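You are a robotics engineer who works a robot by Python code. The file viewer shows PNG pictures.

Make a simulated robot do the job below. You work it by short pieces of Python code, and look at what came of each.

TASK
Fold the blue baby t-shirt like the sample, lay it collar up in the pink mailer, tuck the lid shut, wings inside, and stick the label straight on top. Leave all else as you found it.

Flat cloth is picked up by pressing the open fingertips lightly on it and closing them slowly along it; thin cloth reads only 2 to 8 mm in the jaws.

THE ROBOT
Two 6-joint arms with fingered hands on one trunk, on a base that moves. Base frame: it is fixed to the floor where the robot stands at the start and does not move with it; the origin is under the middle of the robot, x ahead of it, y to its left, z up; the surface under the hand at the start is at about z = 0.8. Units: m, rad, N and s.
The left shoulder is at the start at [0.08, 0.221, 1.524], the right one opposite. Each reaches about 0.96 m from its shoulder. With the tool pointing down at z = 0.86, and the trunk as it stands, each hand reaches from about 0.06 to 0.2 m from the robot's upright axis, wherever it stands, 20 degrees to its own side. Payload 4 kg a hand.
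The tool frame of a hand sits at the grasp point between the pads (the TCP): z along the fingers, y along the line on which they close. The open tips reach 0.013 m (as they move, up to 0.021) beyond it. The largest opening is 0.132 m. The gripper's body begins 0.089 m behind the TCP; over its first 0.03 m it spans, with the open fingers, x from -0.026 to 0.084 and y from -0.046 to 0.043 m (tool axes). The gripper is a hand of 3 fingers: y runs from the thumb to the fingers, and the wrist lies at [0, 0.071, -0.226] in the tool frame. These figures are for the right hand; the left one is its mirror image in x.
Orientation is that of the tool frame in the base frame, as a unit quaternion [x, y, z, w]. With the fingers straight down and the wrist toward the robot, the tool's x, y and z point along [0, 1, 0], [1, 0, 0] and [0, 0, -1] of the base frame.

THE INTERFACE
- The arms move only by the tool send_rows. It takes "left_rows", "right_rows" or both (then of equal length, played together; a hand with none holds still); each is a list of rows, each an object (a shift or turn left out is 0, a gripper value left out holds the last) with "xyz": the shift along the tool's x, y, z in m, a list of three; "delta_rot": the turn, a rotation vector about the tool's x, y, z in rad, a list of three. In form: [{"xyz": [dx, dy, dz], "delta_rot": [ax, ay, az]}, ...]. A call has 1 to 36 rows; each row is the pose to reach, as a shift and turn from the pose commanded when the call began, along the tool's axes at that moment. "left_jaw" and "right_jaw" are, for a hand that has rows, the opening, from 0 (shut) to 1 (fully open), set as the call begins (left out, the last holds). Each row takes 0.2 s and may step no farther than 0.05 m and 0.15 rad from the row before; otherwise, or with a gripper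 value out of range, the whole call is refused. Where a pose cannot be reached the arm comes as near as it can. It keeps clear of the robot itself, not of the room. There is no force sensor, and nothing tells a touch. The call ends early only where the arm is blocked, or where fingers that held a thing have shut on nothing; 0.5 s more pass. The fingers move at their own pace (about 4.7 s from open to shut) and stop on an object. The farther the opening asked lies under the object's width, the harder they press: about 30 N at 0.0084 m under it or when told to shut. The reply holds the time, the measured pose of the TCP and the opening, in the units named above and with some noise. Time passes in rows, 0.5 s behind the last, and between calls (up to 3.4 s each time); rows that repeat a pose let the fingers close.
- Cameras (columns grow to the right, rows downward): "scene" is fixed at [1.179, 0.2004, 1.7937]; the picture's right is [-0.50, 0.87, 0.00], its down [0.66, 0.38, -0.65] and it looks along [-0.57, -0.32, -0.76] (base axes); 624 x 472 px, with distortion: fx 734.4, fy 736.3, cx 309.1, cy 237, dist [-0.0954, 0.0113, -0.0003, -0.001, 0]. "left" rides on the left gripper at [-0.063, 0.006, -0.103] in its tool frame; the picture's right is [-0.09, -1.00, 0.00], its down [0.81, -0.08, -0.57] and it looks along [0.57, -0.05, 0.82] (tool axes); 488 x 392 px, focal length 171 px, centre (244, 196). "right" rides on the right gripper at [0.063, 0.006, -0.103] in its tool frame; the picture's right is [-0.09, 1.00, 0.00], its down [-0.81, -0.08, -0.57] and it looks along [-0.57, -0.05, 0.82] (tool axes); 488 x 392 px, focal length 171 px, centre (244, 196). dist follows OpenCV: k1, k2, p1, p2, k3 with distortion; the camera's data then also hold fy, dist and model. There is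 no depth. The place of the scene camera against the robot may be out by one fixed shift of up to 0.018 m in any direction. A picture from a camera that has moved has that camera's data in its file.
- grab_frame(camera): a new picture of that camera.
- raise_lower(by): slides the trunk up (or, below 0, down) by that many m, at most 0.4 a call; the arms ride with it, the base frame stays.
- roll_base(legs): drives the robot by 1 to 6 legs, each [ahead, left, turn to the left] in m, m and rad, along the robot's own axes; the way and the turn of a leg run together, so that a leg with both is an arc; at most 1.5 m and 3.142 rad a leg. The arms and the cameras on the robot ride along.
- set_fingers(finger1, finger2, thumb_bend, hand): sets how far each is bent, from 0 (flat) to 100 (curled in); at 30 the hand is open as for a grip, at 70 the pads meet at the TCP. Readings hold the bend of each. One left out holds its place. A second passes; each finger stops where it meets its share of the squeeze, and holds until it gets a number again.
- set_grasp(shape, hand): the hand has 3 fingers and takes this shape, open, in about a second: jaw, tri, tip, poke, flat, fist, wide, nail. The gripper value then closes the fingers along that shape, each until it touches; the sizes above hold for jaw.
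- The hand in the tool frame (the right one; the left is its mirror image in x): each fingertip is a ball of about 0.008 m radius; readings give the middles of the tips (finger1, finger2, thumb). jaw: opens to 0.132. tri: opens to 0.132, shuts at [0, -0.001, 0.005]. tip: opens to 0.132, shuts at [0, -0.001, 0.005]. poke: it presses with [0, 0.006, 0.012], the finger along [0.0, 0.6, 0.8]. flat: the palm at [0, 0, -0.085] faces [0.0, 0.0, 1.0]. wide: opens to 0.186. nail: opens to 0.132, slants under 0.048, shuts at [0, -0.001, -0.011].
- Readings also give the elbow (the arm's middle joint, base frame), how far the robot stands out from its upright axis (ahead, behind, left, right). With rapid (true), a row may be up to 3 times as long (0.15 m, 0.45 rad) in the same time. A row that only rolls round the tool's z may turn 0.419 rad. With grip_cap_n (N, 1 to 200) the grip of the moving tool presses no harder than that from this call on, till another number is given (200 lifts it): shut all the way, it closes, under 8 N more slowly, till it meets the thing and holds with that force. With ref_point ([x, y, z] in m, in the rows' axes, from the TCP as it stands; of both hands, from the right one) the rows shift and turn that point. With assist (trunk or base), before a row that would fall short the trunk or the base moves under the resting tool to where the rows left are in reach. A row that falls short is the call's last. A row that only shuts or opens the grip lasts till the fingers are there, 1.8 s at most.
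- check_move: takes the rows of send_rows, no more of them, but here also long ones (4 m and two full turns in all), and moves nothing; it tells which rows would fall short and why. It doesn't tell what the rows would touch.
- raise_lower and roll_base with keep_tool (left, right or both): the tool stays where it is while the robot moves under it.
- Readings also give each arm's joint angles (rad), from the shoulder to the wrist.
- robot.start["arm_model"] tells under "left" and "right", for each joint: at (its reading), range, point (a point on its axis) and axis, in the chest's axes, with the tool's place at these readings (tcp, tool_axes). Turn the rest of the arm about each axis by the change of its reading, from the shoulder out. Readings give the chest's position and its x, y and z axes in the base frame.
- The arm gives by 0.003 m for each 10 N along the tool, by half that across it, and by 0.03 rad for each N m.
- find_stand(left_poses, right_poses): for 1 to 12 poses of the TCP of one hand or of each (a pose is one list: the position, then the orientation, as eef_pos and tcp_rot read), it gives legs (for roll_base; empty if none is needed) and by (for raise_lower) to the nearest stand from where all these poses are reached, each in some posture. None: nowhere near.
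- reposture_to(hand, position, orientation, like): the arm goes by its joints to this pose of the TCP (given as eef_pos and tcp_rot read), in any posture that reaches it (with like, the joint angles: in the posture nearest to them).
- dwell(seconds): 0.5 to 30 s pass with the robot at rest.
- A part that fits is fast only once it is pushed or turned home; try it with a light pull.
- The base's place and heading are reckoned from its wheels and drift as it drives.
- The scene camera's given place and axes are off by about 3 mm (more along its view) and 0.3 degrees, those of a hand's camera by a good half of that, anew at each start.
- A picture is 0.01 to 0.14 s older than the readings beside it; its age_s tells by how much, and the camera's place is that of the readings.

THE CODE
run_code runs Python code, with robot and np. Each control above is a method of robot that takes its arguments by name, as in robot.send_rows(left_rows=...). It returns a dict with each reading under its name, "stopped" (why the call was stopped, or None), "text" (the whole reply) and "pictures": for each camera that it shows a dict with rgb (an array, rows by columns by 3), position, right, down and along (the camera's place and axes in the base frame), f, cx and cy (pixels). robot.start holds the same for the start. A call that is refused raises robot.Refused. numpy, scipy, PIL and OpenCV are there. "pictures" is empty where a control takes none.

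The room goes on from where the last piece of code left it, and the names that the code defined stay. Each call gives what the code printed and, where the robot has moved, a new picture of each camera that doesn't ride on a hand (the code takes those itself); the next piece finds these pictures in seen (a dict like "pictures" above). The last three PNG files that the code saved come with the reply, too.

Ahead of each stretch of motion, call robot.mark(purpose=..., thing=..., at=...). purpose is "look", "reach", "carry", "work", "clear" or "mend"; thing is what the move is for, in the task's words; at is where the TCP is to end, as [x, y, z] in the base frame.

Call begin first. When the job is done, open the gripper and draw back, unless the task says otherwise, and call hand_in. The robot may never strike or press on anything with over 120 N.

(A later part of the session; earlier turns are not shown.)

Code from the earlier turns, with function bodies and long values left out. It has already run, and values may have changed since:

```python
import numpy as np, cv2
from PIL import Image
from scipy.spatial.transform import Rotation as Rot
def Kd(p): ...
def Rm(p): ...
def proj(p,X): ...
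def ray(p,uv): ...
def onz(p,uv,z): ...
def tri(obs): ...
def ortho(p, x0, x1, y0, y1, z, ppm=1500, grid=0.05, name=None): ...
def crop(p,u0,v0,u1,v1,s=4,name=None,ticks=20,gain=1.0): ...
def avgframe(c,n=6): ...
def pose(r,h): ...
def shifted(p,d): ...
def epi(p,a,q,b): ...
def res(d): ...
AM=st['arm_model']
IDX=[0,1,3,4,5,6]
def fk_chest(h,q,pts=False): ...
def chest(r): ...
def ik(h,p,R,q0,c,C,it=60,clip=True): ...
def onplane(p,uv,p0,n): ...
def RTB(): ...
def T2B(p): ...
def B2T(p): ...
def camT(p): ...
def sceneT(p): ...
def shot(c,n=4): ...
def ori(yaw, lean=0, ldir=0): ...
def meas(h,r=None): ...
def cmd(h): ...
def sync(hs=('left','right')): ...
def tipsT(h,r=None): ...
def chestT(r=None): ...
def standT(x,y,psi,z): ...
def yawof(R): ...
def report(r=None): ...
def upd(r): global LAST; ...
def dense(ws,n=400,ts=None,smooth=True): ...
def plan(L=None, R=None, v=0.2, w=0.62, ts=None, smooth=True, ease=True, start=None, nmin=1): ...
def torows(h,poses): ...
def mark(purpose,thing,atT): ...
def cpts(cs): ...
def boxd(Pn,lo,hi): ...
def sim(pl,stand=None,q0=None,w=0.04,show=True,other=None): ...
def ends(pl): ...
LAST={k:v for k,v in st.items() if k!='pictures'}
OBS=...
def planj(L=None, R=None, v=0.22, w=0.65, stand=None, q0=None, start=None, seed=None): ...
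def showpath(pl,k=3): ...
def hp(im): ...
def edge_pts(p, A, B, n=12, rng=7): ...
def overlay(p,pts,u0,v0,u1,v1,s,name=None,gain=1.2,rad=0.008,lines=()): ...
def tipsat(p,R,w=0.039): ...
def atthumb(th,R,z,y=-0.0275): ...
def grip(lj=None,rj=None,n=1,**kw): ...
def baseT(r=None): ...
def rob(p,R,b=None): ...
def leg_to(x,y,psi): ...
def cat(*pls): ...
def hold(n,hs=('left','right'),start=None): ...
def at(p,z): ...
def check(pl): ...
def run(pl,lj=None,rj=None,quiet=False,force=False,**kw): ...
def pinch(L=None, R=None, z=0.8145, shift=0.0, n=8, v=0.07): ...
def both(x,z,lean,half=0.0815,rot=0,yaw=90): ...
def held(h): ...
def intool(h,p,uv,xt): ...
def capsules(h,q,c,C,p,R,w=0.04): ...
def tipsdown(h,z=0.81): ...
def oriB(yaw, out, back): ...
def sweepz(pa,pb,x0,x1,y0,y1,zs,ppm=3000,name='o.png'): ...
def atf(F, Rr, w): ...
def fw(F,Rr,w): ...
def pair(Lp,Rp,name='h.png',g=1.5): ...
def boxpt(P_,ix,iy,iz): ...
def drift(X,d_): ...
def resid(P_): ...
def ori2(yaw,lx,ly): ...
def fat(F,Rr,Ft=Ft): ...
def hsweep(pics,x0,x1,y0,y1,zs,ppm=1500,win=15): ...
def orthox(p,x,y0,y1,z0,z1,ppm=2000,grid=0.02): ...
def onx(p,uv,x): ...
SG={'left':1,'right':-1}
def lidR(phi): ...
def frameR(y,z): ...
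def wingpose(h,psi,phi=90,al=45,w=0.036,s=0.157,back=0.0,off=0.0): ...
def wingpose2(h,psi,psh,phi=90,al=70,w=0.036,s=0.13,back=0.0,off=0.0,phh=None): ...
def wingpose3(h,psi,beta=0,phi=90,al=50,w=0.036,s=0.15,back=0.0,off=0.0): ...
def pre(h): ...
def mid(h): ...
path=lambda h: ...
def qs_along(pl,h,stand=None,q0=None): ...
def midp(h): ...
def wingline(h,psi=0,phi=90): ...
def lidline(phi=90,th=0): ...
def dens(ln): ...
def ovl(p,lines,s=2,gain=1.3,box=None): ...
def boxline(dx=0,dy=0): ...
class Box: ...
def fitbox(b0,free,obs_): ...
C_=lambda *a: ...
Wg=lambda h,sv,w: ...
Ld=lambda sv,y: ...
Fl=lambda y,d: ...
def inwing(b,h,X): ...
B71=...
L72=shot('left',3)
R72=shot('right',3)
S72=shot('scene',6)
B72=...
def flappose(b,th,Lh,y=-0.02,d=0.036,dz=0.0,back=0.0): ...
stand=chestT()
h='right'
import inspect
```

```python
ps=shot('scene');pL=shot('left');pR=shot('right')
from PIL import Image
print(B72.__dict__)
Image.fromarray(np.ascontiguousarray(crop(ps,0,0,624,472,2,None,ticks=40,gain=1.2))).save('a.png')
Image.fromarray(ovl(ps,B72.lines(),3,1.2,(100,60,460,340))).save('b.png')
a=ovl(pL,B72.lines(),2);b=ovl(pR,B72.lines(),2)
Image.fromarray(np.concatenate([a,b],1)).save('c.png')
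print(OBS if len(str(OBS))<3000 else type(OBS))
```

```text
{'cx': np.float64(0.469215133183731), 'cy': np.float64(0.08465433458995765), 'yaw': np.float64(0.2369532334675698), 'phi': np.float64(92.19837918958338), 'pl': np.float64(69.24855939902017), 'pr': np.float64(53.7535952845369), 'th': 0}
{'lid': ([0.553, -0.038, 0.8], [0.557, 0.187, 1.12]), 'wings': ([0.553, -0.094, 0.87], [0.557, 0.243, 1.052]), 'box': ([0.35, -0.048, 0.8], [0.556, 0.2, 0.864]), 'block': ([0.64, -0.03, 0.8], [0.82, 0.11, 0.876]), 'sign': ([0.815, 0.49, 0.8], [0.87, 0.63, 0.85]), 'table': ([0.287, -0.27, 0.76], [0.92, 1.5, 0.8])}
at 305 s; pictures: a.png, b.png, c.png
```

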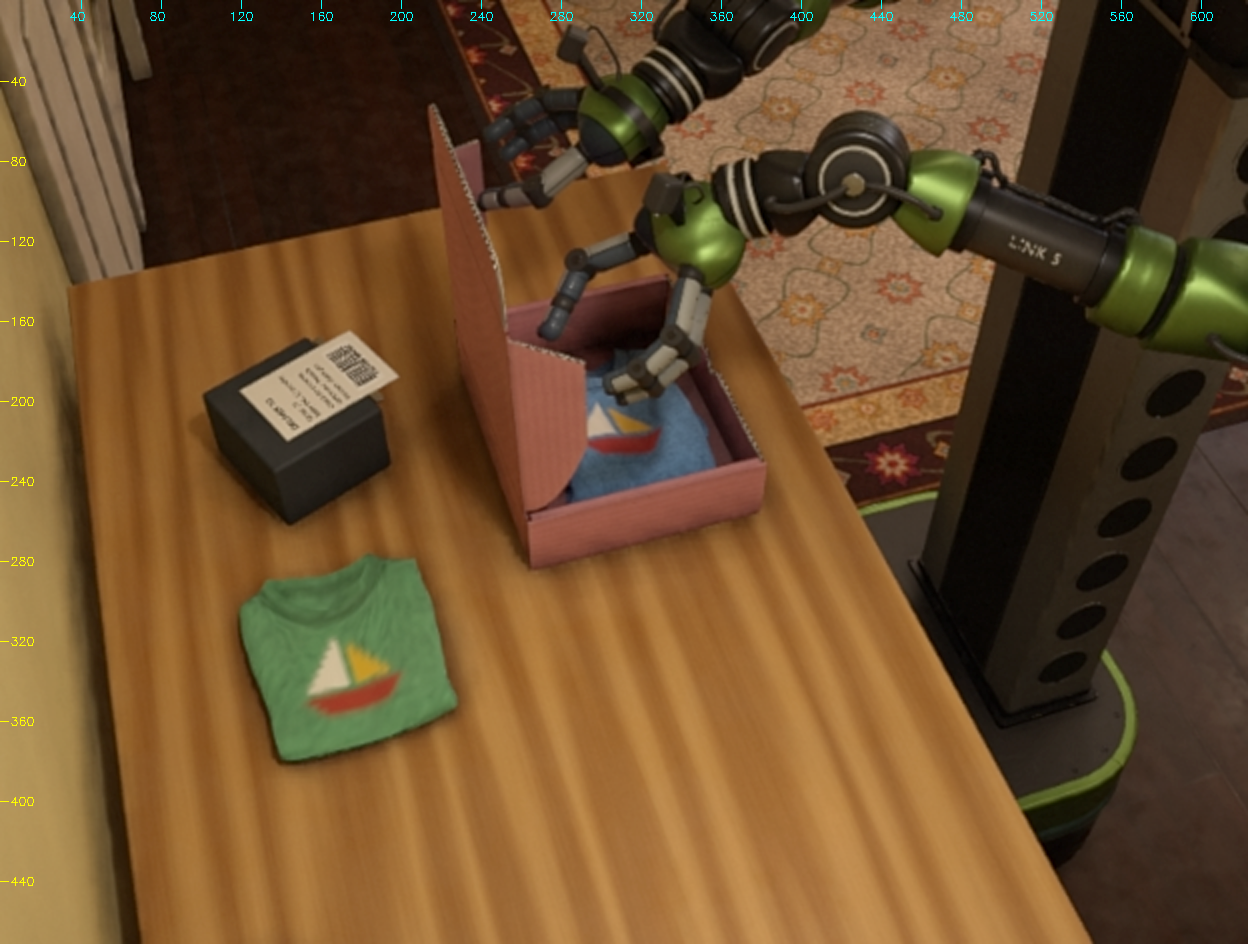

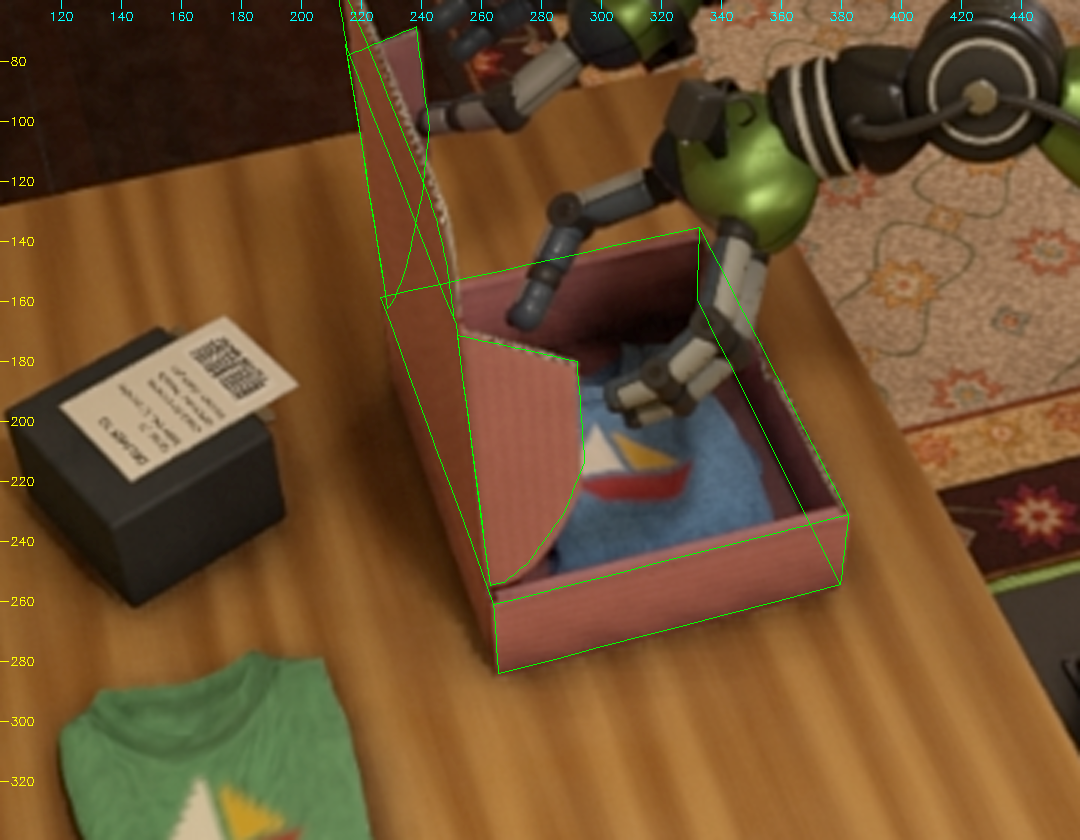

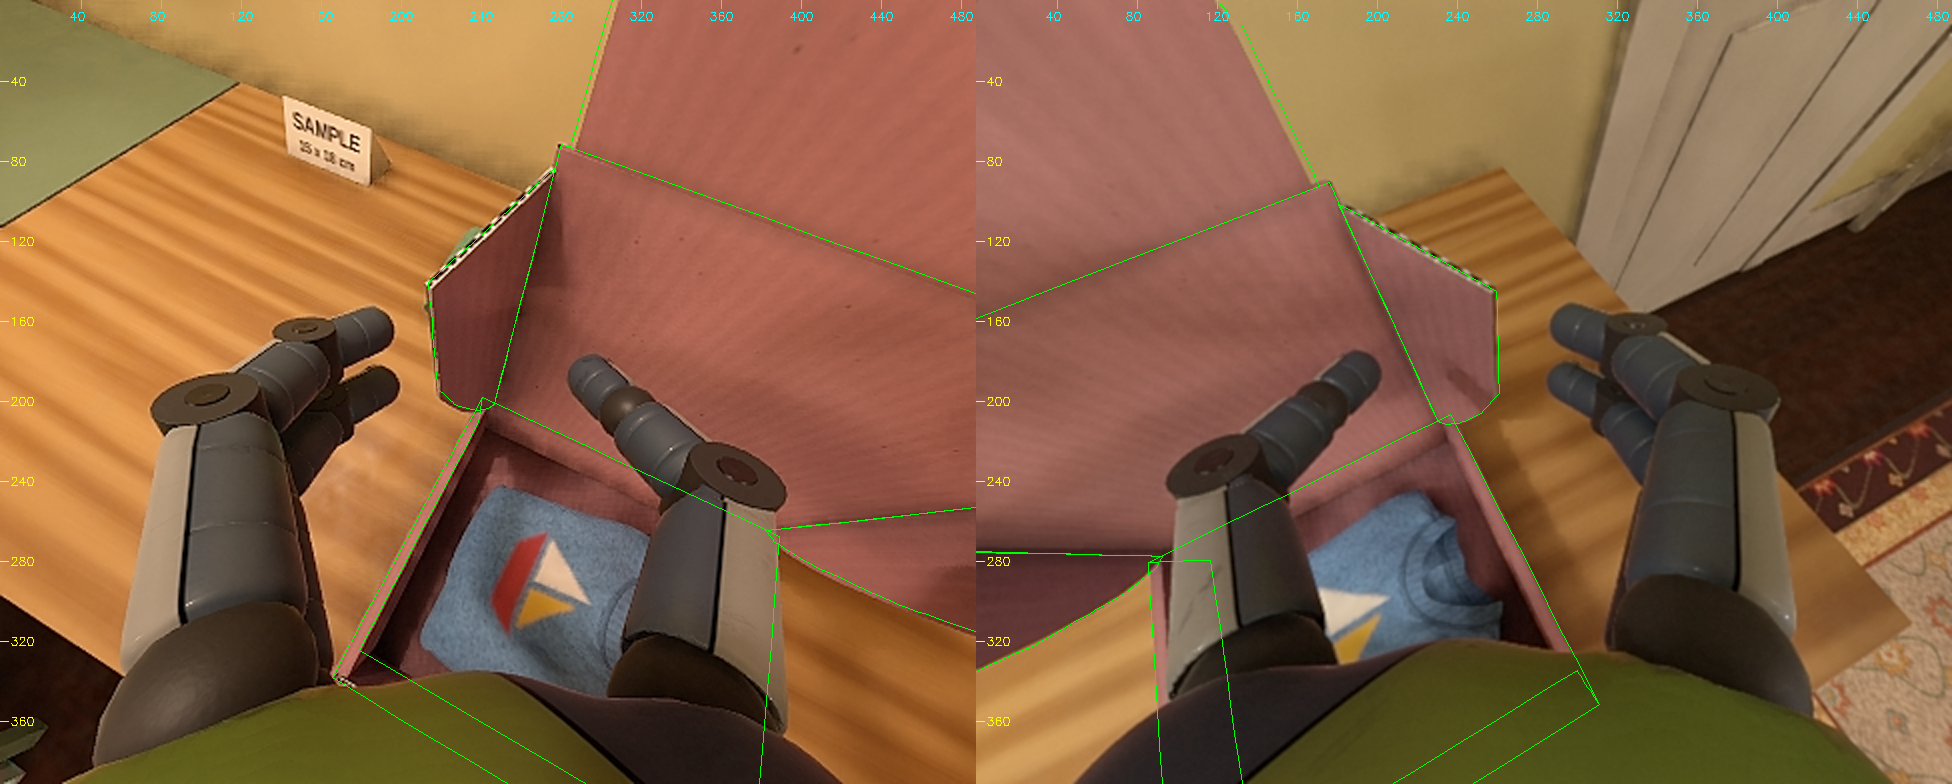

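```python
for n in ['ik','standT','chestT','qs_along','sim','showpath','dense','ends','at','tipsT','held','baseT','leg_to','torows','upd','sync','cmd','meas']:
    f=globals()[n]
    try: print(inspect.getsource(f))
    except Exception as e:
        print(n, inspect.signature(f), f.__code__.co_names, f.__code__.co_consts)
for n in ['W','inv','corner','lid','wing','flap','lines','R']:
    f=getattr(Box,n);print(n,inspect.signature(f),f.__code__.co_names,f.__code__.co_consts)
print(standT(),chestT())
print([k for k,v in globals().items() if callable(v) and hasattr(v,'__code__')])
```

```text
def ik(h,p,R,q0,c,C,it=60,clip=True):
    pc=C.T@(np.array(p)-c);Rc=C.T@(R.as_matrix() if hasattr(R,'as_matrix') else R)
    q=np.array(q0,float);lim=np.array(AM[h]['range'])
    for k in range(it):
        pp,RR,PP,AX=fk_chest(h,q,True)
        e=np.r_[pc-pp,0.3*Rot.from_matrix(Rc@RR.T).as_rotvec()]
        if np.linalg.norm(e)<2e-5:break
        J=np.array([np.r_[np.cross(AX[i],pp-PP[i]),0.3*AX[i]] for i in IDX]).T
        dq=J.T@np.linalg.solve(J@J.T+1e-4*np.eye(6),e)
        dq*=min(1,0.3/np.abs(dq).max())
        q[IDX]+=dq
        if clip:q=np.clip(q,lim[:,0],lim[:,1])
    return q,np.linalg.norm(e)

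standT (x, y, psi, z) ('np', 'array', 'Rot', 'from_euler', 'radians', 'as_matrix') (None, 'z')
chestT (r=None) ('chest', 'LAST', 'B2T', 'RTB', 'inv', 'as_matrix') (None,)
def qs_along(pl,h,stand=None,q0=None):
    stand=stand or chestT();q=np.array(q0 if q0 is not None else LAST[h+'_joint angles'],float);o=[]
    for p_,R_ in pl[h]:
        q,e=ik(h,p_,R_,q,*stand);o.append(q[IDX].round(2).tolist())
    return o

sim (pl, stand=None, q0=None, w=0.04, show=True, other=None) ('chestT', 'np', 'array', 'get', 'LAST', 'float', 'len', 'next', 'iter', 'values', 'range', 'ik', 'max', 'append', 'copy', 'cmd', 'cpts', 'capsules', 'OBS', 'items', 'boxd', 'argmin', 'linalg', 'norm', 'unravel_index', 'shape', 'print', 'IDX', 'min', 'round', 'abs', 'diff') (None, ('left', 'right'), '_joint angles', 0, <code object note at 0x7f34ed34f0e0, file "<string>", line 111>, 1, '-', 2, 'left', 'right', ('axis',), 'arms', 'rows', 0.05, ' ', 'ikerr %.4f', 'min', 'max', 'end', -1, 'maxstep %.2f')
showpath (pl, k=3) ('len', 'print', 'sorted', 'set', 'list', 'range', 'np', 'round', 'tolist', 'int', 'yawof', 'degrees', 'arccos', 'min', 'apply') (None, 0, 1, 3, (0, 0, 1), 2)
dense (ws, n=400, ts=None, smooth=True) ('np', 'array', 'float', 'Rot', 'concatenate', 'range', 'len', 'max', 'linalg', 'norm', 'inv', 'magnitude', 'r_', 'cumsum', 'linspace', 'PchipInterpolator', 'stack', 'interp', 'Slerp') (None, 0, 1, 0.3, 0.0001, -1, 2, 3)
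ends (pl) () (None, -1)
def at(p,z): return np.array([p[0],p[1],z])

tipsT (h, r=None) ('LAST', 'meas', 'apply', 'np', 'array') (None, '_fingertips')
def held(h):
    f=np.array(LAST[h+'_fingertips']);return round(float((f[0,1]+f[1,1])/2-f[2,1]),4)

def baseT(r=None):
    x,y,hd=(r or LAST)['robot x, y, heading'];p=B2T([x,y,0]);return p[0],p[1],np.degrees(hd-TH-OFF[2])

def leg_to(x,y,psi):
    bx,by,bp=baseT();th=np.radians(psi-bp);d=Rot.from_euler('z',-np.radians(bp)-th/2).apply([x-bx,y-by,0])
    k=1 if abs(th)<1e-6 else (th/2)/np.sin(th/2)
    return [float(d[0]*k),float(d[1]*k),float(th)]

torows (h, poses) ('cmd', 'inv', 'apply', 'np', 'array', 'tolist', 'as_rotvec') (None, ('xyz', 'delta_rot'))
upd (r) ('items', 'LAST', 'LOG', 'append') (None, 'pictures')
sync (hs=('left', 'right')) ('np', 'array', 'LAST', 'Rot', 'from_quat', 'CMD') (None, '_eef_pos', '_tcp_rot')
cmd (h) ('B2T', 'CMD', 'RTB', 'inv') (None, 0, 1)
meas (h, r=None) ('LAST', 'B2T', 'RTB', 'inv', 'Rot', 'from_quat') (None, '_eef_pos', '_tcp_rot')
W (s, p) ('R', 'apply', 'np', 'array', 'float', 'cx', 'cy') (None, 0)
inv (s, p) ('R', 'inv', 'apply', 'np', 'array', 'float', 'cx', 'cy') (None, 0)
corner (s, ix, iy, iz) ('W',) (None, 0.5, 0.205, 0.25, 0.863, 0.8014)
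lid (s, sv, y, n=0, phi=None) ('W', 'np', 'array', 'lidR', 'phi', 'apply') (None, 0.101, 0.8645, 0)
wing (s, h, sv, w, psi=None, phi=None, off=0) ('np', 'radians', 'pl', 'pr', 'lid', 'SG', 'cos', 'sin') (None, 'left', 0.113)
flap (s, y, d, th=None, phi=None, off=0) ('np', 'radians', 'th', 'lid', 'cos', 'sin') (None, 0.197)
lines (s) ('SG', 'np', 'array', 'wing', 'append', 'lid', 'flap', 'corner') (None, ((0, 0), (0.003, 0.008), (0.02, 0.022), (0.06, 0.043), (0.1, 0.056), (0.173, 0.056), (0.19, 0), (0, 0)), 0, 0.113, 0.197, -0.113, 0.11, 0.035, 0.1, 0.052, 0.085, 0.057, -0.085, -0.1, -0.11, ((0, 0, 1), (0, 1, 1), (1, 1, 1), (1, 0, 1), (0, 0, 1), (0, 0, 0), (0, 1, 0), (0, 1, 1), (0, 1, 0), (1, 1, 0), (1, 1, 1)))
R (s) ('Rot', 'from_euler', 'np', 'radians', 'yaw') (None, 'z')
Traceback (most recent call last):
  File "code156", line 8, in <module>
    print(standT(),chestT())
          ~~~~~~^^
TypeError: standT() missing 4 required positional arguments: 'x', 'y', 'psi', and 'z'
at 305 s; pictures: none, as the robot has not moved
```

```python
print(chestT()); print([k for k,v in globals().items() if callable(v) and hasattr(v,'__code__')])
print(AM['right']['range'],IDX)
b=B72
print(b.lid(0.1,0,n=0.01)-b.lid(0.1,0), b.flap(0,0.03,th=90,off=0.01)-b.flap(0,0.03,th=90), b.wing('left',0.1,0.03,psi=90,off=0.01)-b.wing('left',0.1,0.03,psi=90))
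def flapR(Lh,al,h='right'):
    # al: hand swung about the closing axis so that the wrist goes outboard
    sg=1 if h=='right' else -1
    return ori(0,Lh,0)*Rot.from_euler('y',np.radians(sg*al))
print(flapR(0,30).apply([0,0,1]))
c0,C0=chestT()
for dz in [0,0.07,0.14]:
  for al in [0,20,40]:
    o=[]
    q=np.array(LAST['right_joint angles'],float)
    for Lh,th in [(90,90),(60,60),(45,0),(30,0),(15,0),(0,0)]:
        P_=b.flap(-0.04,0.036,th=th);Rr=flapR(Lh,al)
        best=None
        for q0 in [q,np.array([-0.6,-0.48,0,2.0,0,-1.5,0]),np.array([-0.6,-0.48,0,2.0,0,1.5,0]),np.array([-0.6,-0.48,0,2.0,-0.3,-0.6,2.9]),np.array([-0.6,-0.48,0,2.0,-0.3,-0.6,-2.9])][:1 if o else 5]:
            qq,e=ik('right',P_,Rr,q0,c0+[0,0,dz],C0,it=150)
            if best is None or e<best[1]-1e-4: best=(qq,e)
        q=best[0];o.append((Lh,round(best[1],3),q[IDX].round(2).tolist()))
    print(dz,al);[print('   ',x) for x in o]
```

```text
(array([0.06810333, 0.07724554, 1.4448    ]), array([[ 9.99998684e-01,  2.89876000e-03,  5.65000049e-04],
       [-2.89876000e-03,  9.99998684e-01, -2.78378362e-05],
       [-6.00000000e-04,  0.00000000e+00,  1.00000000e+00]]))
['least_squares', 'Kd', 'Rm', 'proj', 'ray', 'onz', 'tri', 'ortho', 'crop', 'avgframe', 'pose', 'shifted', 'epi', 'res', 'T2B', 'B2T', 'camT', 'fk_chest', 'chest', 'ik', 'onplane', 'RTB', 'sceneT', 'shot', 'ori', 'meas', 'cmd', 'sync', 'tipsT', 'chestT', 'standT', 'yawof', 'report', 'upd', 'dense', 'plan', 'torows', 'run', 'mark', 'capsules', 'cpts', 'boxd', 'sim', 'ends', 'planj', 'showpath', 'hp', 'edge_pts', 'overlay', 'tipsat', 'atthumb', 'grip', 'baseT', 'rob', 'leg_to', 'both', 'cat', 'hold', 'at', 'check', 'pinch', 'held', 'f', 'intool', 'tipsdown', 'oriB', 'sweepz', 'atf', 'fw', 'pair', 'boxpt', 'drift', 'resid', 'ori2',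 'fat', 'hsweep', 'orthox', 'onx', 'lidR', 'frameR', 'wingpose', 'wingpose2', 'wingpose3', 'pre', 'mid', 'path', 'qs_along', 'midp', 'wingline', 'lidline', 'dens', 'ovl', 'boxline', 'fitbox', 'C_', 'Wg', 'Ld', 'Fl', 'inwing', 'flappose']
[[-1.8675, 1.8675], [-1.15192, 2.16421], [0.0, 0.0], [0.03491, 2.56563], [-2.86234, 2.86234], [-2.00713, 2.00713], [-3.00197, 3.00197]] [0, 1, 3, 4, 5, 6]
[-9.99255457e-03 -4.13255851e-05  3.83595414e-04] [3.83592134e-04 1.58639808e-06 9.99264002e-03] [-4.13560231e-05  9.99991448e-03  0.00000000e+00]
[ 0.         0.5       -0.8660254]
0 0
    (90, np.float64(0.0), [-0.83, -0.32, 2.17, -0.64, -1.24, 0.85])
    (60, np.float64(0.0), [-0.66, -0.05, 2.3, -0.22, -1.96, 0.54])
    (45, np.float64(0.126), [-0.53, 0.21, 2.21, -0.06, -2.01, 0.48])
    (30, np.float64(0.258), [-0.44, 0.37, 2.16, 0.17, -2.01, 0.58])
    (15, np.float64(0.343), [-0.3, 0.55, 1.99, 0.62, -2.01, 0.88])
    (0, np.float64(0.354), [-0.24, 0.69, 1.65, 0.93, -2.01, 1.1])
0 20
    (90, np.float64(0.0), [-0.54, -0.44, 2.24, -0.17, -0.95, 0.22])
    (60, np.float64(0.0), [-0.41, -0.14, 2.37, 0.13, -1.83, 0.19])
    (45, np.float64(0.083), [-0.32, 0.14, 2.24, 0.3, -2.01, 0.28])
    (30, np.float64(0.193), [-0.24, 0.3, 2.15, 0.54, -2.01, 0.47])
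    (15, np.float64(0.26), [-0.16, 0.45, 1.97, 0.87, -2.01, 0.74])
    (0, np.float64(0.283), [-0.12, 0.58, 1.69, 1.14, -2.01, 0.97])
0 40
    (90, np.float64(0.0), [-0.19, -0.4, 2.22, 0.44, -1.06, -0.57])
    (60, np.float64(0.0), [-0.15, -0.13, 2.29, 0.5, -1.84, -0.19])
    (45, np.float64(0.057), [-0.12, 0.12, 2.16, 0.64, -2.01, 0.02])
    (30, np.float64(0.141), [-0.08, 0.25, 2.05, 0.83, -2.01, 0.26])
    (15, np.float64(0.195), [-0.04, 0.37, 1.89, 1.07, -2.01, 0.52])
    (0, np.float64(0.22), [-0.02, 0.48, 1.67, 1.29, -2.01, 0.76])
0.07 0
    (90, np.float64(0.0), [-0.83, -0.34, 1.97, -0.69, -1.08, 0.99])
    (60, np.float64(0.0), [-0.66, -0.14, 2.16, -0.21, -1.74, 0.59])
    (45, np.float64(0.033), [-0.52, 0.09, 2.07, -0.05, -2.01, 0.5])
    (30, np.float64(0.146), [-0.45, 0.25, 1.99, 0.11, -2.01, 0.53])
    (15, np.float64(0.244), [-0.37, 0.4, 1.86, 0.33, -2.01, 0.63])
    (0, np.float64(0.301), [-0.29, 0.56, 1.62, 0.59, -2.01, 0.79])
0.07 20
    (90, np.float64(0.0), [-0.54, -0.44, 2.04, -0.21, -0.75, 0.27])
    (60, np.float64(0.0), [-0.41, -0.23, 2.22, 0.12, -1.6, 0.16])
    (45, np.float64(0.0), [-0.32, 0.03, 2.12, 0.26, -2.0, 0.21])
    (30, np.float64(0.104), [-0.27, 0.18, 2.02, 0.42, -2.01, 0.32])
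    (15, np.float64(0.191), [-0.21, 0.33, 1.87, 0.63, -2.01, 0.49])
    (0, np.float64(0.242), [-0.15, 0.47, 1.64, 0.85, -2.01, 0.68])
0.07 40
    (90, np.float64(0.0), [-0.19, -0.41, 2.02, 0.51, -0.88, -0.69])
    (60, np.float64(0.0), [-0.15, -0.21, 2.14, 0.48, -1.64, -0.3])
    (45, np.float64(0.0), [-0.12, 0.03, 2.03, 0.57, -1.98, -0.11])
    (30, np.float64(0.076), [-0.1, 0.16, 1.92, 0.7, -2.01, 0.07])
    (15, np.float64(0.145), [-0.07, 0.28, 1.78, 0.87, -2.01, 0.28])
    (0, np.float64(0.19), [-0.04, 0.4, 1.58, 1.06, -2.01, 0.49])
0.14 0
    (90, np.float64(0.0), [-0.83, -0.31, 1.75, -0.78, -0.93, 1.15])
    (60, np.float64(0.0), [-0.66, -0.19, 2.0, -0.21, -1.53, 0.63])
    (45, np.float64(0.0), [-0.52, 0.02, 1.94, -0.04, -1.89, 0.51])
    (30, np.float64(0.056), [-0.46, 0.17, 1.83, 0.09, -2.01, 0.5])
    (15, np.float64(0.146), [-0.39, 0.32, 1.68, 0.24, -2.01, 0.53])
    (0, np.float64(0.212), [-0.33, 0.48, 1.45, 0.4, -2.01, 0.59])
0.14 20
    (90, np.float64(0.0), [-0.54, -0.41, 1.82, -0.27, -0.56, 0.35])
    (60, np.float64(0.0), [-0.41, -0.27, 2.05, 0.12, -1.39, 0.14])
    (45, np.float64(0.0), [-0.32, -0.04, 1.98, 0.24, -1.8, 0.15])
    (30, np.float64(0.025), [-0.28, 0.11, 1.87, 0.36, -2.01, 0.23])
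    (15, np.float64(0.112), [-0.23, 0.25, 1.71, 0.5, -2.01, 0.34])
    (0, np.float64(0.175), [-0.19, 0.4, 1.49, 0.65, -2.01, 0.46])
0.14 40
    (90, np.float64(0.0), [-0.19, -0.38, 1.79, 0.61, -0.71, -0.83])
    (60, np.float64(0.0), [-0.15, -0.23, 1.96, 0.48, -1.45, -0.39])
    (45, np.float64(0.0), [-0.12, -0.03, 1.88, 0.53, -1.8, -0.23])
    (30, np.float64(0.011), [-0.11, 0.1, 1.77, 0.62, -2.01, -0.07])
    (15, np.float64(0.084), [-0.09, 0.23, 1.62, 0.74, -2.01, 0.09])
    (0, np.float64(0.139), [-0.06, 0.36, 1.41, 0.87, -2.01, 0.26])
at 305 s; pictures: none, as the robot has not moved
```

```python
src=r'''
from scipy.spatial import cKDTree
def handballs(h,wf,wt=None):
    """spheres (centre in tool frame, radius, name)"""
    wt=wf if wt is None else wt
    out=[]
    def chain(x,sg,w,nm):
        P=np.array([[x,sg*(0.008+w/2),0.005],[x,sg*(0.025+0.37*w),-0.015],[x,sg*(0.04+0.19*w),-0.046],[x,sg*0.03,-0.09]])
        r=[0.008,0.0105,0.012,0.014]
        out.append((P[0],r[0],nm+'tip'))
        for i in range(3):
            n=[3,4,5][i]
            for t in np.linspace(0,1,n+1)[1:]:
                out.append((P[i]+(P[i+1]-P[i])*t,r[i]+(r[i+1]-r[i])*t,nm+'dmp'[i]))
    m=1 if h=='right' else -1
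    chain(0.012*m,1,wf,'f1');chain(-0.012*m,1,wf,'f2');chain(0,-1,wt,'th')
    for y in(-0.02,0,0.02):
        for z in (-0.114,-0.135): out.append((np.array([0,y,z]),0.028,'palm'))
    for x in (0.04,0.066): out.append((np.array([x*m,0.006,-0.108]),0.02,'cam'))
    for t in np.linspace(0.2,1,5): out.append((np.array([0,0,-0.135])+t*np.array([0,0.071,-0.091]),0.04,'wrist'))
    return np.array([o[0] for o in out]),np.array([o[1] for o in out]),[o[2] for o in out]
WPROF=np.array([(0,0),(0.003,0.008),(0.008,0.015),(0.025,0.028),(0.06,0.043),(0.1,0.056),(0.173,0.056),(0.19,0)])
def _grid(a0,a1,b0,b1,d=0.003):
    A,B_=np.meshgrid(np.linspace(a0,a1,int((a1-a0)/d)+2),np.linspace(b0,b1,int((b1-b0)/d)+2));return np.c_[A.ravel(),B_.ravel()]
_GW=_grid(0,0.19,0,0.056);_GW=_GW[_GW[:,1]<=np.interp(_GW[:,0],WPROF[:,0],WPROF[:,1])+1e-6]
_GF=_grid(-0.11,0.11,0,0.057);_GF=_GF[_GF[:,1]<=np.interp(np.abs(_GF[:,0]),[0,0.085,0.1,0.11],[0.057,0.057,0.052,0.035])+1e-6]
_GL=_grid(0,0.197,-0.113,0.113)
_TW,_TF,_TL=[cKDTree(np.c_[g,np.zeros(len(g))]) for g in(_GW,_GF,_GL)]
def _loc(fn,X):
    o=fn(0,0,0);E=np.c_[fn(1,0,0)-o,fn(0,1,0)-o,fn(0,0,1)-o];return (X-o)@E
def _bd(X,lo,hi):
    d=np.maximum(np.array(lo)-X,X-np.array(hi));return np.linalg.norm(np.maximum(d,0),axis=1)+np.minimum(d.max(1),0)
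def partd(b,X):
    o={}
    o['lid']=_TL.query(_loc(lambda a,c,n:b.lid(a,c,n),X))[0]-0.0015
    o['flap']=_TF.query(_loc(lambda a,c,n:b.flap(a,c,off=n),X))[0]-0.0015
    for h in('left','right'): o['w'+h[0]]=_TW.query(_loc(lambda a,c,n:b.wing(h,a,c,off=n),X))[0]-0.0015
    Y=b.inv(X)
    o['walls']=np.min([_bd(Y,[-0.1025,-0.125,0.8],[-0.0995,0.125,0.863]),_bd(Y,[0.0995,-0.125,0.8],[0.1025,0.125,0.863]),_bd(Y,[-0.1025,0.1135,0.8],[0.1025,0.125,0.863]),_bd(Y,[-0.1025,-0.125,0.8],[0.1025,-0.1135,0.863])],0)
    o['table']=X[:,2]-0.802
    o['block']=_bd(X,*OBS['block'])
    return o
def clear(b,h,p,R,wf,wt=None,skip=(),top=3):
    Cc,r,nm=handballs(h,wf,wt);X=p+R.apply(Cc);res_={}
    for k,d in partd(b,X).items():
        for i,n_ in enumerate(nm):
            if (n_,k) in skip: continue
            res_[(n_,k)]=min(res_.get((n_,k),9),d[i]-r[i])
    return [(k[0]+'-'+k[1],round(v*1000,1)) for k,v in sorted(res_.items(),key=lambda t:t[1])[:top]]
def bx(b,**kw):
    d=dict(b.__dict__);d.update(kw);return Box(**d)
'''
exec(src)
print(np.array(LAST['right_fingertips']),np.array(LAST['left_fingertips']))
for h in('left','right'): print(h,clear(B72,h,*cmd(h),0.062))
# overlay hand balls on scene picture to check the model
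im=np.ascontiguousarray(crop(ps,200,0,440,230,5,None,ticks=20,gain=1.3))
for h in('left','right'):
    Cc,r,nm=handballs(h,0.062);p_,R_=meas(h);X=p_+R_.apply(Cc);uv=(proj(ps,X)-[200,0]+.5)*5
    dist=(X-ps['position'])@np.array(ps['along'])
    for u,rr,dd in zip(uv,r,dist): cv2.circle(im,tuple(u.astype(int).tolist()),int(rr/dd*735*5),(0,255,255),1)
Image.fromarray(im).save('a.png')
```

```text
[[ 0.0129  0.0385  0.0052]
 [-0.0117  0.039   0.0046]
 [-0.0005 -0.0401  0.0045]] [[-0.0118  0.0389  0.0047]
 [ 0.0123  0.0386  0.0048]
 [ 0.     -0.0398  0.0037]]
left [('f1tip-wl', np.float64(11.4)), ('f1d-wl', np.float64(16.1)), ('f2tip-wl', np.float64(17.9))]
right [('f1tip-wr', np.float64(16.1)), ('f1d-wr', np.float64(20.1)), ('f2tip-wr', np.float64(20.8))]
at 305 s; pictures: a.png
```

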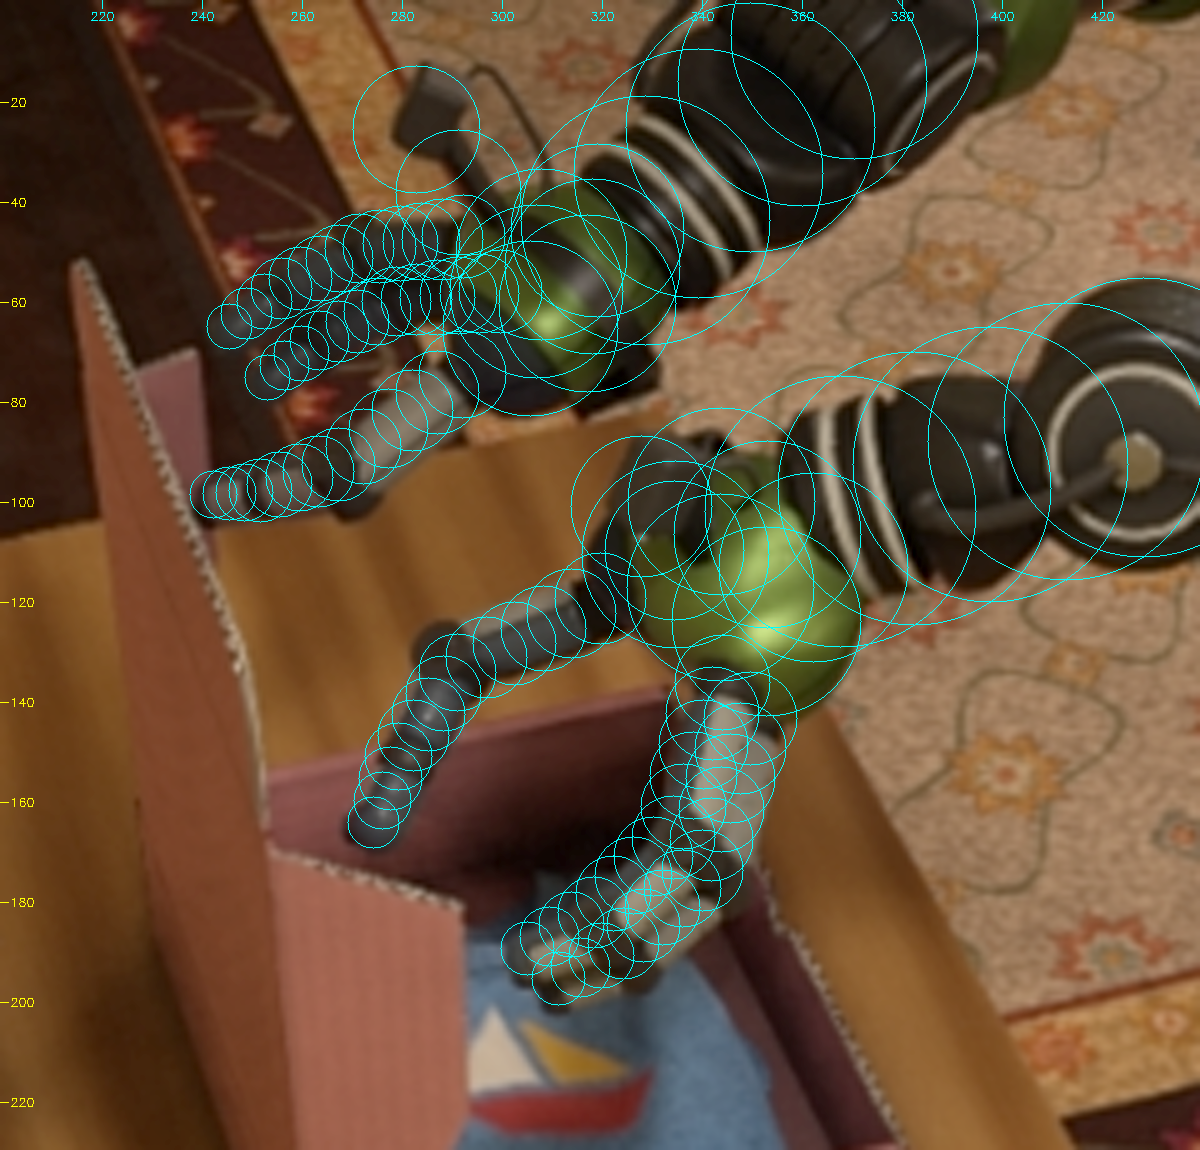

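```python
src=r'''
def tipl(h,w):
    m=1 if h=='right' else -1
    return {'f1':np.array([0.012*m,0.008+w/2,0.005]),'f2':np.array([-0.012*m,0.008+w/2,0.005]),'th':np.array([0,-0.009-w/2,0.0042])}
def cup(b,h,w,onwing,onflap,beta,sw=0.165,ww=0.03,df=0.03,psi=104,th=102,phi=None,ow=0.0095,of=0.0095):
    """beta: 0 = hand points at the corner within the lid plane, + = comes from the lid's outer side"""
    phi=b.phi if phi is None else phi
    T_=tipl(h,w);a,c=T_[onwing],T_[onflap];D=np.linalg.norm(a-c)
    A=b.wing(h,sw,ww,psi=psi,phi=phi,off=ow);F0=b.flap(0,df,th=th,phi=phi,off=of)
    ey=b.R().apply([0,1,0]);r_=F0-A;ya=-r_@ey;perp=np.linalg.norm(r_+ya*ey)
    yf=ya-SG[h]*np.sqrt(D*D-perp*perp);Cf=F0+yf*ey
    en=b.lid(0,0,n=1,phi=phi)-b.lid(0,0,phi=phi);es=b.lid(1,0,phi=phi)-b.lid(0,0,phi=phi)
    u=(Cf-A)/D;n_=en-u*(u@en);n_/=np.linalg.norm(n_);g=np.cross(u,n_);g*=-np.sign(g@es)
    z=np.cos(np.radians(beta))*g+np.sin(np.radians(beta))*n_
    ut=(c-a)/D;zt=np.array([0,0,1.]);zt=zt-ut*(ut@zt);zt/=np.linalg.norm(zt)
    R_=Rot.from_matrix(np.c_[u,z,np.cross(u,z)]@np.c_[ut,zt,np.cross(ut,zt)].T)
    return A-R_.apply(a),R_,yf
def bestik(h,p,R,stand,q0=None):
    best=None
    seeds=[q0] if q0 is not None else [np.array([-0.5,-0.4,0,2.1,a_,b_,c_]) for a_ in(-0.5,0.5) for b_ in(-1.,) for c_ in(-2.4,-0.8,0.8,2.4)]
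    for s_ in seeds:
        q,e=ik(h,p,R,s_,*stand,it=120)
        sc=e+0.0001*abs(q[4])
        if best is None or sc<best[2]: best=(q,e,sc)
    return best[:2]
'''
exec(src)
h='right';stand=chestT()
for onw,onf in [('f1','th'),('f2','th'),('th','f1'),('th','f2')]:
    print('=====',onw,onf)
    for beta in [-45,-30,-15,0,15,30,45,60]:
        bb=bx(B72,phi=14,pl=104,pr=104,th=102)
        p_,R_,yf=cup(bb,h,0.04,onw,onf,beta)
        o=[]
        for phi in (92,55,14):
            b2=bx(bb,phi=phi);p2,R2,_=cup(b2,h,0.04,onw,onf,beta);q,e=bestik(h,p2,R2,stand)
            o.append((q[IDX].round(1).tolist() if e<1e-3 else round(float(e),3)))
        print(beta,'yf %.3f'%yf,[(a,float(c)) for a,c in clear(bb,h,p_,R_,0.04,skip=[(onw+'tip','wr'),(onf+'tip','flap')])],o)
```

```text
===== f1 th
-45 yf -0.068 [('wrist-table', -117.5), ('palm-table', -39.4), ('f2d-walls', -14.5)] [[0.0, -0.4, 2.2, 1.4, -0.9, 1.5], [0.1, -0.6, 1.8, 2.2, -1.3, 0.1], 0.045]
-30 yf -0.068 [('wrist-table', -66.3), ('f2d-walls', -12.9), ('palm-table', -8.1)] [[0.1, -0.2, 2.2, 1.3, -1.2, 1.8], [0.2, -0.7, 2.0, -1.3, 1.4, -2.6], [0.3, -0.3, 0.9, -1.3, 2.0, 2.3]]
-15 yf -0.068 [('f2d-walls', -13.8), ('wrist-table', -8.7), ('f2m-walls', -2.4)] [[0.1, -0.1, 2.1, 1.3, -1.5, 2.0], [0.3, -0.6, 2.1, 1.6, -1.5, 0.9], [0.5, -0.4, 1.3, -1.5, 1.9, 2.7]]
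0 yf -0.068 [('f2d-walls', -13.3), ('f2tip-walls', -5.4), ('f2tip-wr', 1.9)] [[0.1, 0.1, 1.9, 1.3, -1.7, 2.2], [0.3, -0.5, 2.2, 1.4, -1.6, 1.2], [0.5, -0.5, 1.6, 1.5, -1.8, -0.1]]
15 yf -0.068 [('f2d-walls', -12.2), ('f2tip-walls', -9.1), ('f1tip-walls', 2.9)] [[0.1, 0.2, 1.7, 1.4, -1.9, 2.3], [0.2, -0.3, 2.2, 1.4, -1.8, 1.5], [0.4, -0.6, 1.8, 1.4, -1.7, 0.2]]
30 yf -0.068 [('f2tip-walls', -12.5), ('f2d-walls', -9.1), ('f1tip-walls', 2.9)] [[0.1, 0.4, 1.5, 1.5, -2.0, 2.4], [0.1, -0.2, 2.1, 1.3, -1.9, 1.8], [0.3, -0.6, 1.9, 1.2, -1.6, 0.5]]
45 yf -0.068 [('f2tip-walls', -9.3), ('f2d-walls', -4.9), ('thd-flap', 2.9)] [0.037, 0.019, [0.1, -0.5, 2.1, 1.1, -1.6, 0.9]]
60 yf -0.068 [('f2tip-walls', -3.9), ('f2d-walls', 1.5), ('thd-flap', 1.7)] [0.08, 0.067, [-0.0, -0.4, 2.1, 0.9, -1.7, 1.2]]
===== f2 th
-45 yf -0.068 [('wrist-table', -83.6), ('palm-table', -23.5), ('f2d-walls', -5.2)] [[0.1, -0.3, 2.2, 1.3, -1.3, 1.3], [0.2, -0.7, 1.9, 1.8, -1.4, -0.0], [0.2, -0.2, 0.7, -1.3, 1.9, 1.7]]
-30 yf -0.068 [('wrist-table', -27.7), ('f1tip-wr', -1.8), ('f2d-walls', -1.8)] [[0.1, -0.1, 2.1, 1.3, -1.5, 1.5], [0.3, -0.6, 2.1, 1.6, -1.5, 0.3], [0.4, -0.4, 1.2, -1.5, 1.8, 2.1]]
-15 yf -0.068 [('f1tip-wr', -5.7), ('f1tip-lid', -0.6), ('f1d-wr', 0.5)] [[0.1, 0.0, 2.0, 1.4, -1.8, 1.7], [0.3, -0.5, 2.2, 1.4, -1.7, 0.7], [0.5, -0.5, 1.5, 1.4, -1.8, -0.7]]
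0 yf -0.068 [('f1tip-wr', -8.0), ('f1d-wr', -3.6), ('f1d-lid', -1.6)] [[0.1, 0.2, 1.8, 1.5, -1.9, 1.9], [0.2, -0.4, 2.2, 1.3, -1.8, 1.0], [0.5, -0.6, 1.7, 1.3, -1.7, -0.4]]
15 yf -0.068 [('f1d-wr', -7.7), ('f1tip-wr', -6.0), ('f1d-lid', -3.9)] [0.017, [0.2, -0.2, 2.1, 1.3, -2.0, 1.3], [0.3, -0.6, 1.9, 1.1, -1.7, -0.1]]
30 yf -0.068 [('f1d-wr', -8.6), ('f1d-lid', -6.4), ('f1tip-wr', -3.2)] [0.061, 0.05, [0.2, -0.6, 2.0, 1.0, -1.7, 0.3]]
45 yf -0.068 [('f1d-wr', -9.7), ('f1d-lid', -7.3), ('f1tip-wr', -1.4)] [0.105, 0.101, [0.0, -0.5, 2.1, 0.9, -1.8, 0.6]]
60 yf -0.068 [('f1d-wr', -10.9), ('f1d-lid', -10.5), ('f1m-lid', -5.7)] [0.136, 0.143, [-0.1, -0.3, 2.0, 0.8, -1.9, 1.0]]
===== th f1
-45 yf -0.068 [('wrist-table', -64.4), ('cam-table', -50.4), ('palm-table', -30.0)] [[-0.3, -0.2, 2.4, -0.2, -1.8, -0.7], [-0.8, -0.7, 2.2, -1.1, -1.0, 0.4], [-1.2, -0.3, 0.9, 1.2, 1.6, -1.5]]
-30 yf -0.068 [('cam-table', -30.8), ('wrist-table', -8.4), ('thd-walls', -4.8)] [0.01, [-0.6, -0.7, 2.3, -0.6, -0.9, -0.3], [-1.3, -0.5, 1.3, 1.4, 1.4, -1.9]]
-15 yf -0.068 [('cam-table', -5.2), ('f2tip-flap', -2.7), ('thd-walls', -1.6)] [0.095, [-0.3, -0.6, 2.4, -0.3, -1.1, -0.9], [-1.2, -0.7, 1.6, 1.5, 1.2, -2.2]]
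0 yf -0.068 [('f2tip-flap', -7.4), ('f2tip-lid', -1.6), ('f2d-flap', -1.4)] [0.165, [-0.3, -0.5, 2.4, -0.1, -1.5, -1.2], [-1.0, -0.8, 1.8, -1.4, -0.9, 0.5]]
15 yf -0.068 [('f2d-flap', -6.5), ('f2tip-flap', -6.4), ('f2d-lid', -3.6)] [0.211, [-0.2, -0.3, 2.4, -0.1, -1.9, -1.4], [-0.8, -0.8, 2.0, -1.1, -0.8, -0.1]]
30 yf -0.068 [('f2d-flap', -8.6), ('f2d-lid', -6.4), ('f2tip-flap', -2.5)] [0.227, 0.041, [-0.7, -0.7, 2.2, -0.7, -1.0, -0.7]]
45 yf -0.068 [('f2d-flap', -9.2), ('f2d-lid', -8.0), ('f2m-lid', -1.1)] [0.213, 0.119, [-0.6, -0.6, 2.2, -0.6, -1.3, -1.1]]
60 yf -0.068 [('f2d-lid', -10.9), ('f2d-flap', -8.9), ('f2m-lid', -6.3)] [0.169, 0.17, [-0.6, -0.4, 2.2, -0.5, -1.6, -1.3]]
===== th f2
-45 yf -0.068 [('wrist-table', -98.3), ('cam-table', -66.1), ('palm-table', -34.4)] [[-0.4, -0.3, 2.4, -0.5, -1.5, -0.9], [-1.0, -0.7, 2.1, -1.4, -1.2, 0.3], [-1.1, -0.1, 0.6, 1.2, 1.9, -1.7]]
-30 yf -0.068 [('cam-table', -48.2), ('wrist-table', -47.0), ('f1d-walls', -10.3)] [[-0.3, -0.1, 2.3, -0.3, -1.8, -1.3], [-0.8, -0.8, 2.2, -1.1, -0.9, -0.1], [-1.2, -0.4, 1.1, 1.2, 1.7, -2.1]]
-15 yf -0.068 [('cam-table', -23.4), ('f1tip-walls', -7.0), ('f1d-walls', -5.1)] [[-0.2, 0.0, 2.2, -0.1, -2.0, -1.5], [-0.5, -0.7, 2.4, -0.6, -0.9, -0.9], [-1.3, -0.6, 1.4, 1.4, 1.5, -2.4]]
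0 yf -0.068 [('f1tip-walls', -7.0), ('f1d-walls', -0.3), ('f1tip-flap', 2.0)] [0.063, [-0.3, -0.6, 2.4, -0.3, -1.1, -1.4], [-1.2, -0.7, 1.7, 1.5, 1.2, -2.7]]
15 yf -0.068 [('f1tip-walls', -2.5), ('thtip-walls', 2.6), ('f1d-walls', 3.8)] [0.119, [-0.2, -0.4, 2.4, -0.1, -1.5, -1.7], [-0.9, -0.8, 1.9, -1.5, -0.9, -0.0]]
30 yf -0.068 [('f1tip-walls', 1.4), ('thtip-walls', 2.4), ('thd-wr', 3.5)] [0.155, [-0.2, -0.2, 2.3, -0.1, -1.8, -1.9], [-0.7, -0.8, 2.1, -1.1, -0.8, -0.7]]
45 yf -0.068 [('thtip-walls', 2.3), ('thd-wr', 2.5), ('f2d-flap', 4.7)] [0.169, 0.019, [-0.7, -0.7, 2.2, -0.7, -1.0, -1.2]]
60 yf -0.068 [('thd-wr', 1.6), ('thtip-walls', 2.3), ('f2d-flap', 3.4)] [0.159, 0.086, [-0.6, -0.5, 2.2, -0.6, -1.3, -1.6]]
at 305 s; pictures: none, as the robot has not moved
```

```python
def F_(l): return [(a,float(c)) for a,c in l]
c0,C0=chestT()
h='right'
for w in (0.04,0.055):
  for beta in [-45,-30,-15,0]:
    print('w',w,'beta',beta)
    for psi,th in [(54,70),(78,86),(102,102)]:
        bb=bx(B72,pr=psi,th=th)
        p_,R_,yf=cup(bb,h,w,'th','f2',beta,sw=0.162,ww=0.033,df=0.04,psi=psi,th=th)
        o=[]
        for dz in (0,0.07,0.14):
            q,e=bestik(h,p_,R_,(c0+[0,0,dz],C0),np.array([-0.3,-0.1,0,2.3,-0.3,-1.8,-1.3]));o.append(round(float(q[5]),2) if e<1e-3 else 'X')
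        print('   ',psi,'yf %.3f'%yf,F_(clear(bb,h,p_,R_,w,skip=[('thtip','wr'),('f2tip','flap')])),o,R_.apply([0,0,1]).round(2))
```

```text
w 0.04 beta -45
<string>:11: RuntimeWarning: invalid value encountered in sqrt
numpy/linalg/_linalg.py:2431: RuntimeWarning: invalid value encountered in det
  r = _umath_linalg.det(a, signature=signature)
Traceback (most recent call last):
  File "code160", line 9, in <module>
    p_,R_,yf=cup(bb,h,w,'th','f2',beta,sw=0.162,ww=0.033,df=0.04,psi=psi,th=th)
             ~~~^^^^^^^^^^^^^^^^^^^^^^^^^^^^^^^^^^^^^^^^^^^^^^^^^^^^^^^^^^^^^^^
numpy.linalg.LinAlgError: SVD did not converge
at 305 s; pictures: none, as the robot has not moved
```

```python
src=r'''
def cup2(b,h,beta,yf=0.068,sw=0.162,ww=0.033,df=0.04,psi=102,th=102,phi=None,ow=0.0095,of=0.0095,onflap='f2'):
    A=b.wing(h,sw,ww,psi=psi,phi=phi,off=ow);Cf=b.flap(SG[h]*yf,df,th=th,phi=phi,off=of)
    D=np.linalg.norm(A-Cf);w=np.sqrt(D*D-0.012**2-0.0008**2)-0.017
    p_,R_,_=cup(b,h,w,'th',onflap,beta,sw,ww,df,psi,th,phi,ow,of)
    return p_,R_,w
'''
exec(src)
h='right'
for yf in (0.068,0.055):
  for beta in [-45,-30,-15,0]:
    print('yf',yf,'beta',beta)
    for psi,th,o_ in [(54,70,0.018),(54,70,0.0095),(78,86,0.0095),(102,102,0.0095)]:
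        bb=bx(B72,pr=psi,th=th)
        p_,R_,w=cup2(bb,h,beta,yf,psi=psi,th=th,ow=o_,of=o_)
        o=[]
        for dz in (0,0.07,0.14):
            q,e=bestik(h,p_,R_,(c0+[0,0,dz],C0),np.array([-0.3,-0.1,0,2.3,-0.3,-1.8,-1.3]));o.append(round(float(q[5]),2) if e<1e-3 else 'X')
        print('   ',psi,'w %.3f'%w,F_(clear(bb,h,p_,R_,w,skip=[('thtip','wr'),('f2tip','flap')])),o,R_.apply([0,0,1]).round(2))
```

```text
yf 0.068 beta -45
    54 w 0.086 [('f1d-flap', -8.8), ('f1tip-flap', -6.1), ('f1m-flap', 6.1)] [-1.4, -1.18, -0.98] [ 0.68  0.54 -0.5 ]
    54 w 0.075 [('f1d-flap', -2.5), ('thd-wr', 0.4), ('f2d-flap', 1.7)] [-1.4, -1.18, -0.98] [ 0.68  0.53 -0.51]
    78 w 0.060 [('f1d-flap', -5.0), ('f1tip-flap', -1.2), ('thd-wr', 3.0)] [-1.41, -1.2, -1.01] [ 0.68  0.51 -0.53]
    102 w 0.042 [('f1tip-flap', -4.8), ('f1d-flap', -3.3), ('thd-wr', 5.1)] [-1.37, -1.17, -0.98] [ 0.68  0.51 -0.53]
yf 0.068 beta -30
    54 w 0.086 [('f1tip-flap', -8.4), ('f1d-flap', -6.4), ('thd-wr', 9.7)] [-1.69, -1.46, -1.25] [ 0.47  0.62 -0.63]
    54 w 0.075 [('f1d-flap', -3.9), ('f1tip-flap', 0.1), ('thd-wr', 1.5)] [-1.68, -1.45, -1.24] [ 0.47  0.6  -0.65]
    78 w 0.060 [('f1tip-flap', -4.2), ('f1d-flap', -3.7), ('thd-wr', 3.8)] [-1.68, -1.45, -1.24] [ 0.47  0.59 -0.66]
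    102 w 0.042 [('f1tip-flap', -4.3), ('f1d-flap', 0.6), ('thd-wr', 5.3)] [-1.63, -1.41, -1.2] [ 0.47  0.58 -0.67]
yf 0.068 beta -15
    54 w 0.086 [('f1tip-flap', -7.0), ('f1d-flap', -1.6), ('thd-wr', 10.7)] [-1.95, -1.73, -1.52] [ 0.22  0.65 -0.72]
    54 w 0.075 [('f1d-flap', -4.9), ('f1tip-flap', -3.0), ('thd-wr', 2.5)] [-1.94, -1.72, -1.51] [ 0.22  0.64 -0.74]
    78 w 0.060 [('f1tip-flap', -4.7), ('f1d-flap', -0.8), ('thd-wr', 4.2)] [-1.94, -1.72, -1.51] [ 0.22  0.62 -0.75]
    102 w 0.042 [('f1tip-flap', -1.3), ('f1d-flap', 4.4), ('thd-wr', 5.1)] [-1.89, -1.67, -1.46] [ 0.22  0.62 -0.75]
yf 0.068 beta 0
    54 w 0.086 [('f1tip-flap', -2.2), ('f1d-flap', 3.2), ('thd-wr', 11.4)] ['X', -1.95, -1.75] [-0.03  0.64 -0.76]
    54 w 0.075 [('f1tip-flap', -5.3), ('f1d-flap', -3.0), ('thd-wr', 3.2)] ['X', -1.94, -1.74] [-0.03  0.63 -0.78]
    78 w 0.060 [('f1tip-flap', -2.4), ('f1d-flap', 2.7), ('thd-wr', 4.4)] ['X', -1.94, -1.73] [-0.03  0.62 -0.78]
    102 w 0.042 [('f1tip-flap', 2.1), ('thd-wr', 4.7), ('f2d-flap', 6.8)] ['X', -1.89, -1.69] [-0.03  0.61 -0.79]
yf 0.055 beta -45
    54 w 0.096 [('f1d-flap', -8.8), ('f1tip-flap', -5.8), ('f1m-flap', 5.7)] [-1.47, -1.25, -1.06] [ 0.68  0.5  -0.54]
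    54 w 0.086 [('f1d-flap', -2.5), ('thd-wr', -0.1), ('thm-wr', 0.5)] [-1.47, -1.26, -1.07] [ 0.68  0.48 -0.56]
    78 w 0.071 [('f1d-flap', -4.9), ('f1tip-flap', -1.0), ('thd-wr', 2.4)] [-1.5, -1.3, -1.11] [ 0.68  0.45 -0.58]
    102 w 0.053 [('f1tip-flap', -4.7), ('f1d-flap', -3.3), ('thd-wr', 4.5)] [-1.49, -1.3, -1.12] [ 0.68  0.43 -0.59]
yf 0.055 beta -30
    54 w 0.096 [('f1tip-flap', -8.0), ('f1d-flap', -6.2), ('thd-wr', 9.1)] [-1.75, -1.52, -1.31] [ 0.47  0.57 -0.68]
    54 w 0.086 [('f1d-flap', -3.9), ('f1tip-flap', 0.0), ('thd-wr', 0.9)] [-1.74, -1.52, -1.31] [ 0.47  0.55 -0.7 ]
    78 w 0.071 [('f1tip-flap', -4.2), ('f1d-flap', -3.8), ('thd-wr', 3.0)] [-1.76, -1.53, -1.33] [ 0.47  0.52 -0.72]
    102 w 0.053 [('f1tip-flap', -4.1), ('f1d-flap', 0.8), ('thd-wr', 4.6)] [-1.73, -1.52, -1.32] [ 0.47  0.5  -0.73]
yf 0.055 beta -15
    54 w 0.096 [('f1tip-flap', -6.6), ('f1d-flap', -1.3), ('thd-wr', 10.0)] [-2.0, -1.78, -1.57] [ 0.22  0.6  -0.77]
    54 w 0.086 [('f1d-flap', -4.7), ('f1tip-flap', -3.4), ('thd-wr', 1.8)] [-1.99, -1.78, -1.57] [ 0.22  0.58 -0.79]
    78 w 0.071 [('f1tip-flap', -4.6), ('f1d-flap', -0.4), ('thd-wr', 3.4)] [-2.0, -1.78, -1.58] [ 0.22  0.55 -0.8 ]
    102 w 0.053 [('f1tip-flap', -0.7), ('thd-wr', 4.4), ('f1d-flap', 5.0)] [-1.98, -1.76, -1.55] [ 0.22  0.53 -0.82]
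yf 0.055 beta 0
    54 w 0.096 [('f1tip-flap', -1.6), ('f1d-flap', 3.8), ('thd-wr', 10.8)] ['X', -1.99, -1.79] [-0.03  0.59 -0.81]
    54 w 0.086 [('f1tip-flap', -5.4), ('f1d-flap', -2.5), ('thd-wr', 2.6)] ['X', -1.98, -1.78] [-0.03  0.57 -0.82]
    78 w 0.071 [('f1tip-flap', -1.8), ('f1d-flap', 3.5), ('thd-wr', 3.7)] ['X', -1.99, -1.79] [-0.04  0.54 -0.84]
    102 w 0.053 [('f1tip-flap', 3.3), ('thd-wr', 4.0), ('f2d-flap', 6.6)] ['X', -1.97, -1.77] [-0.04  0.52 -0.85]
at 305 s; pictures: none, as the robot has not moved
```

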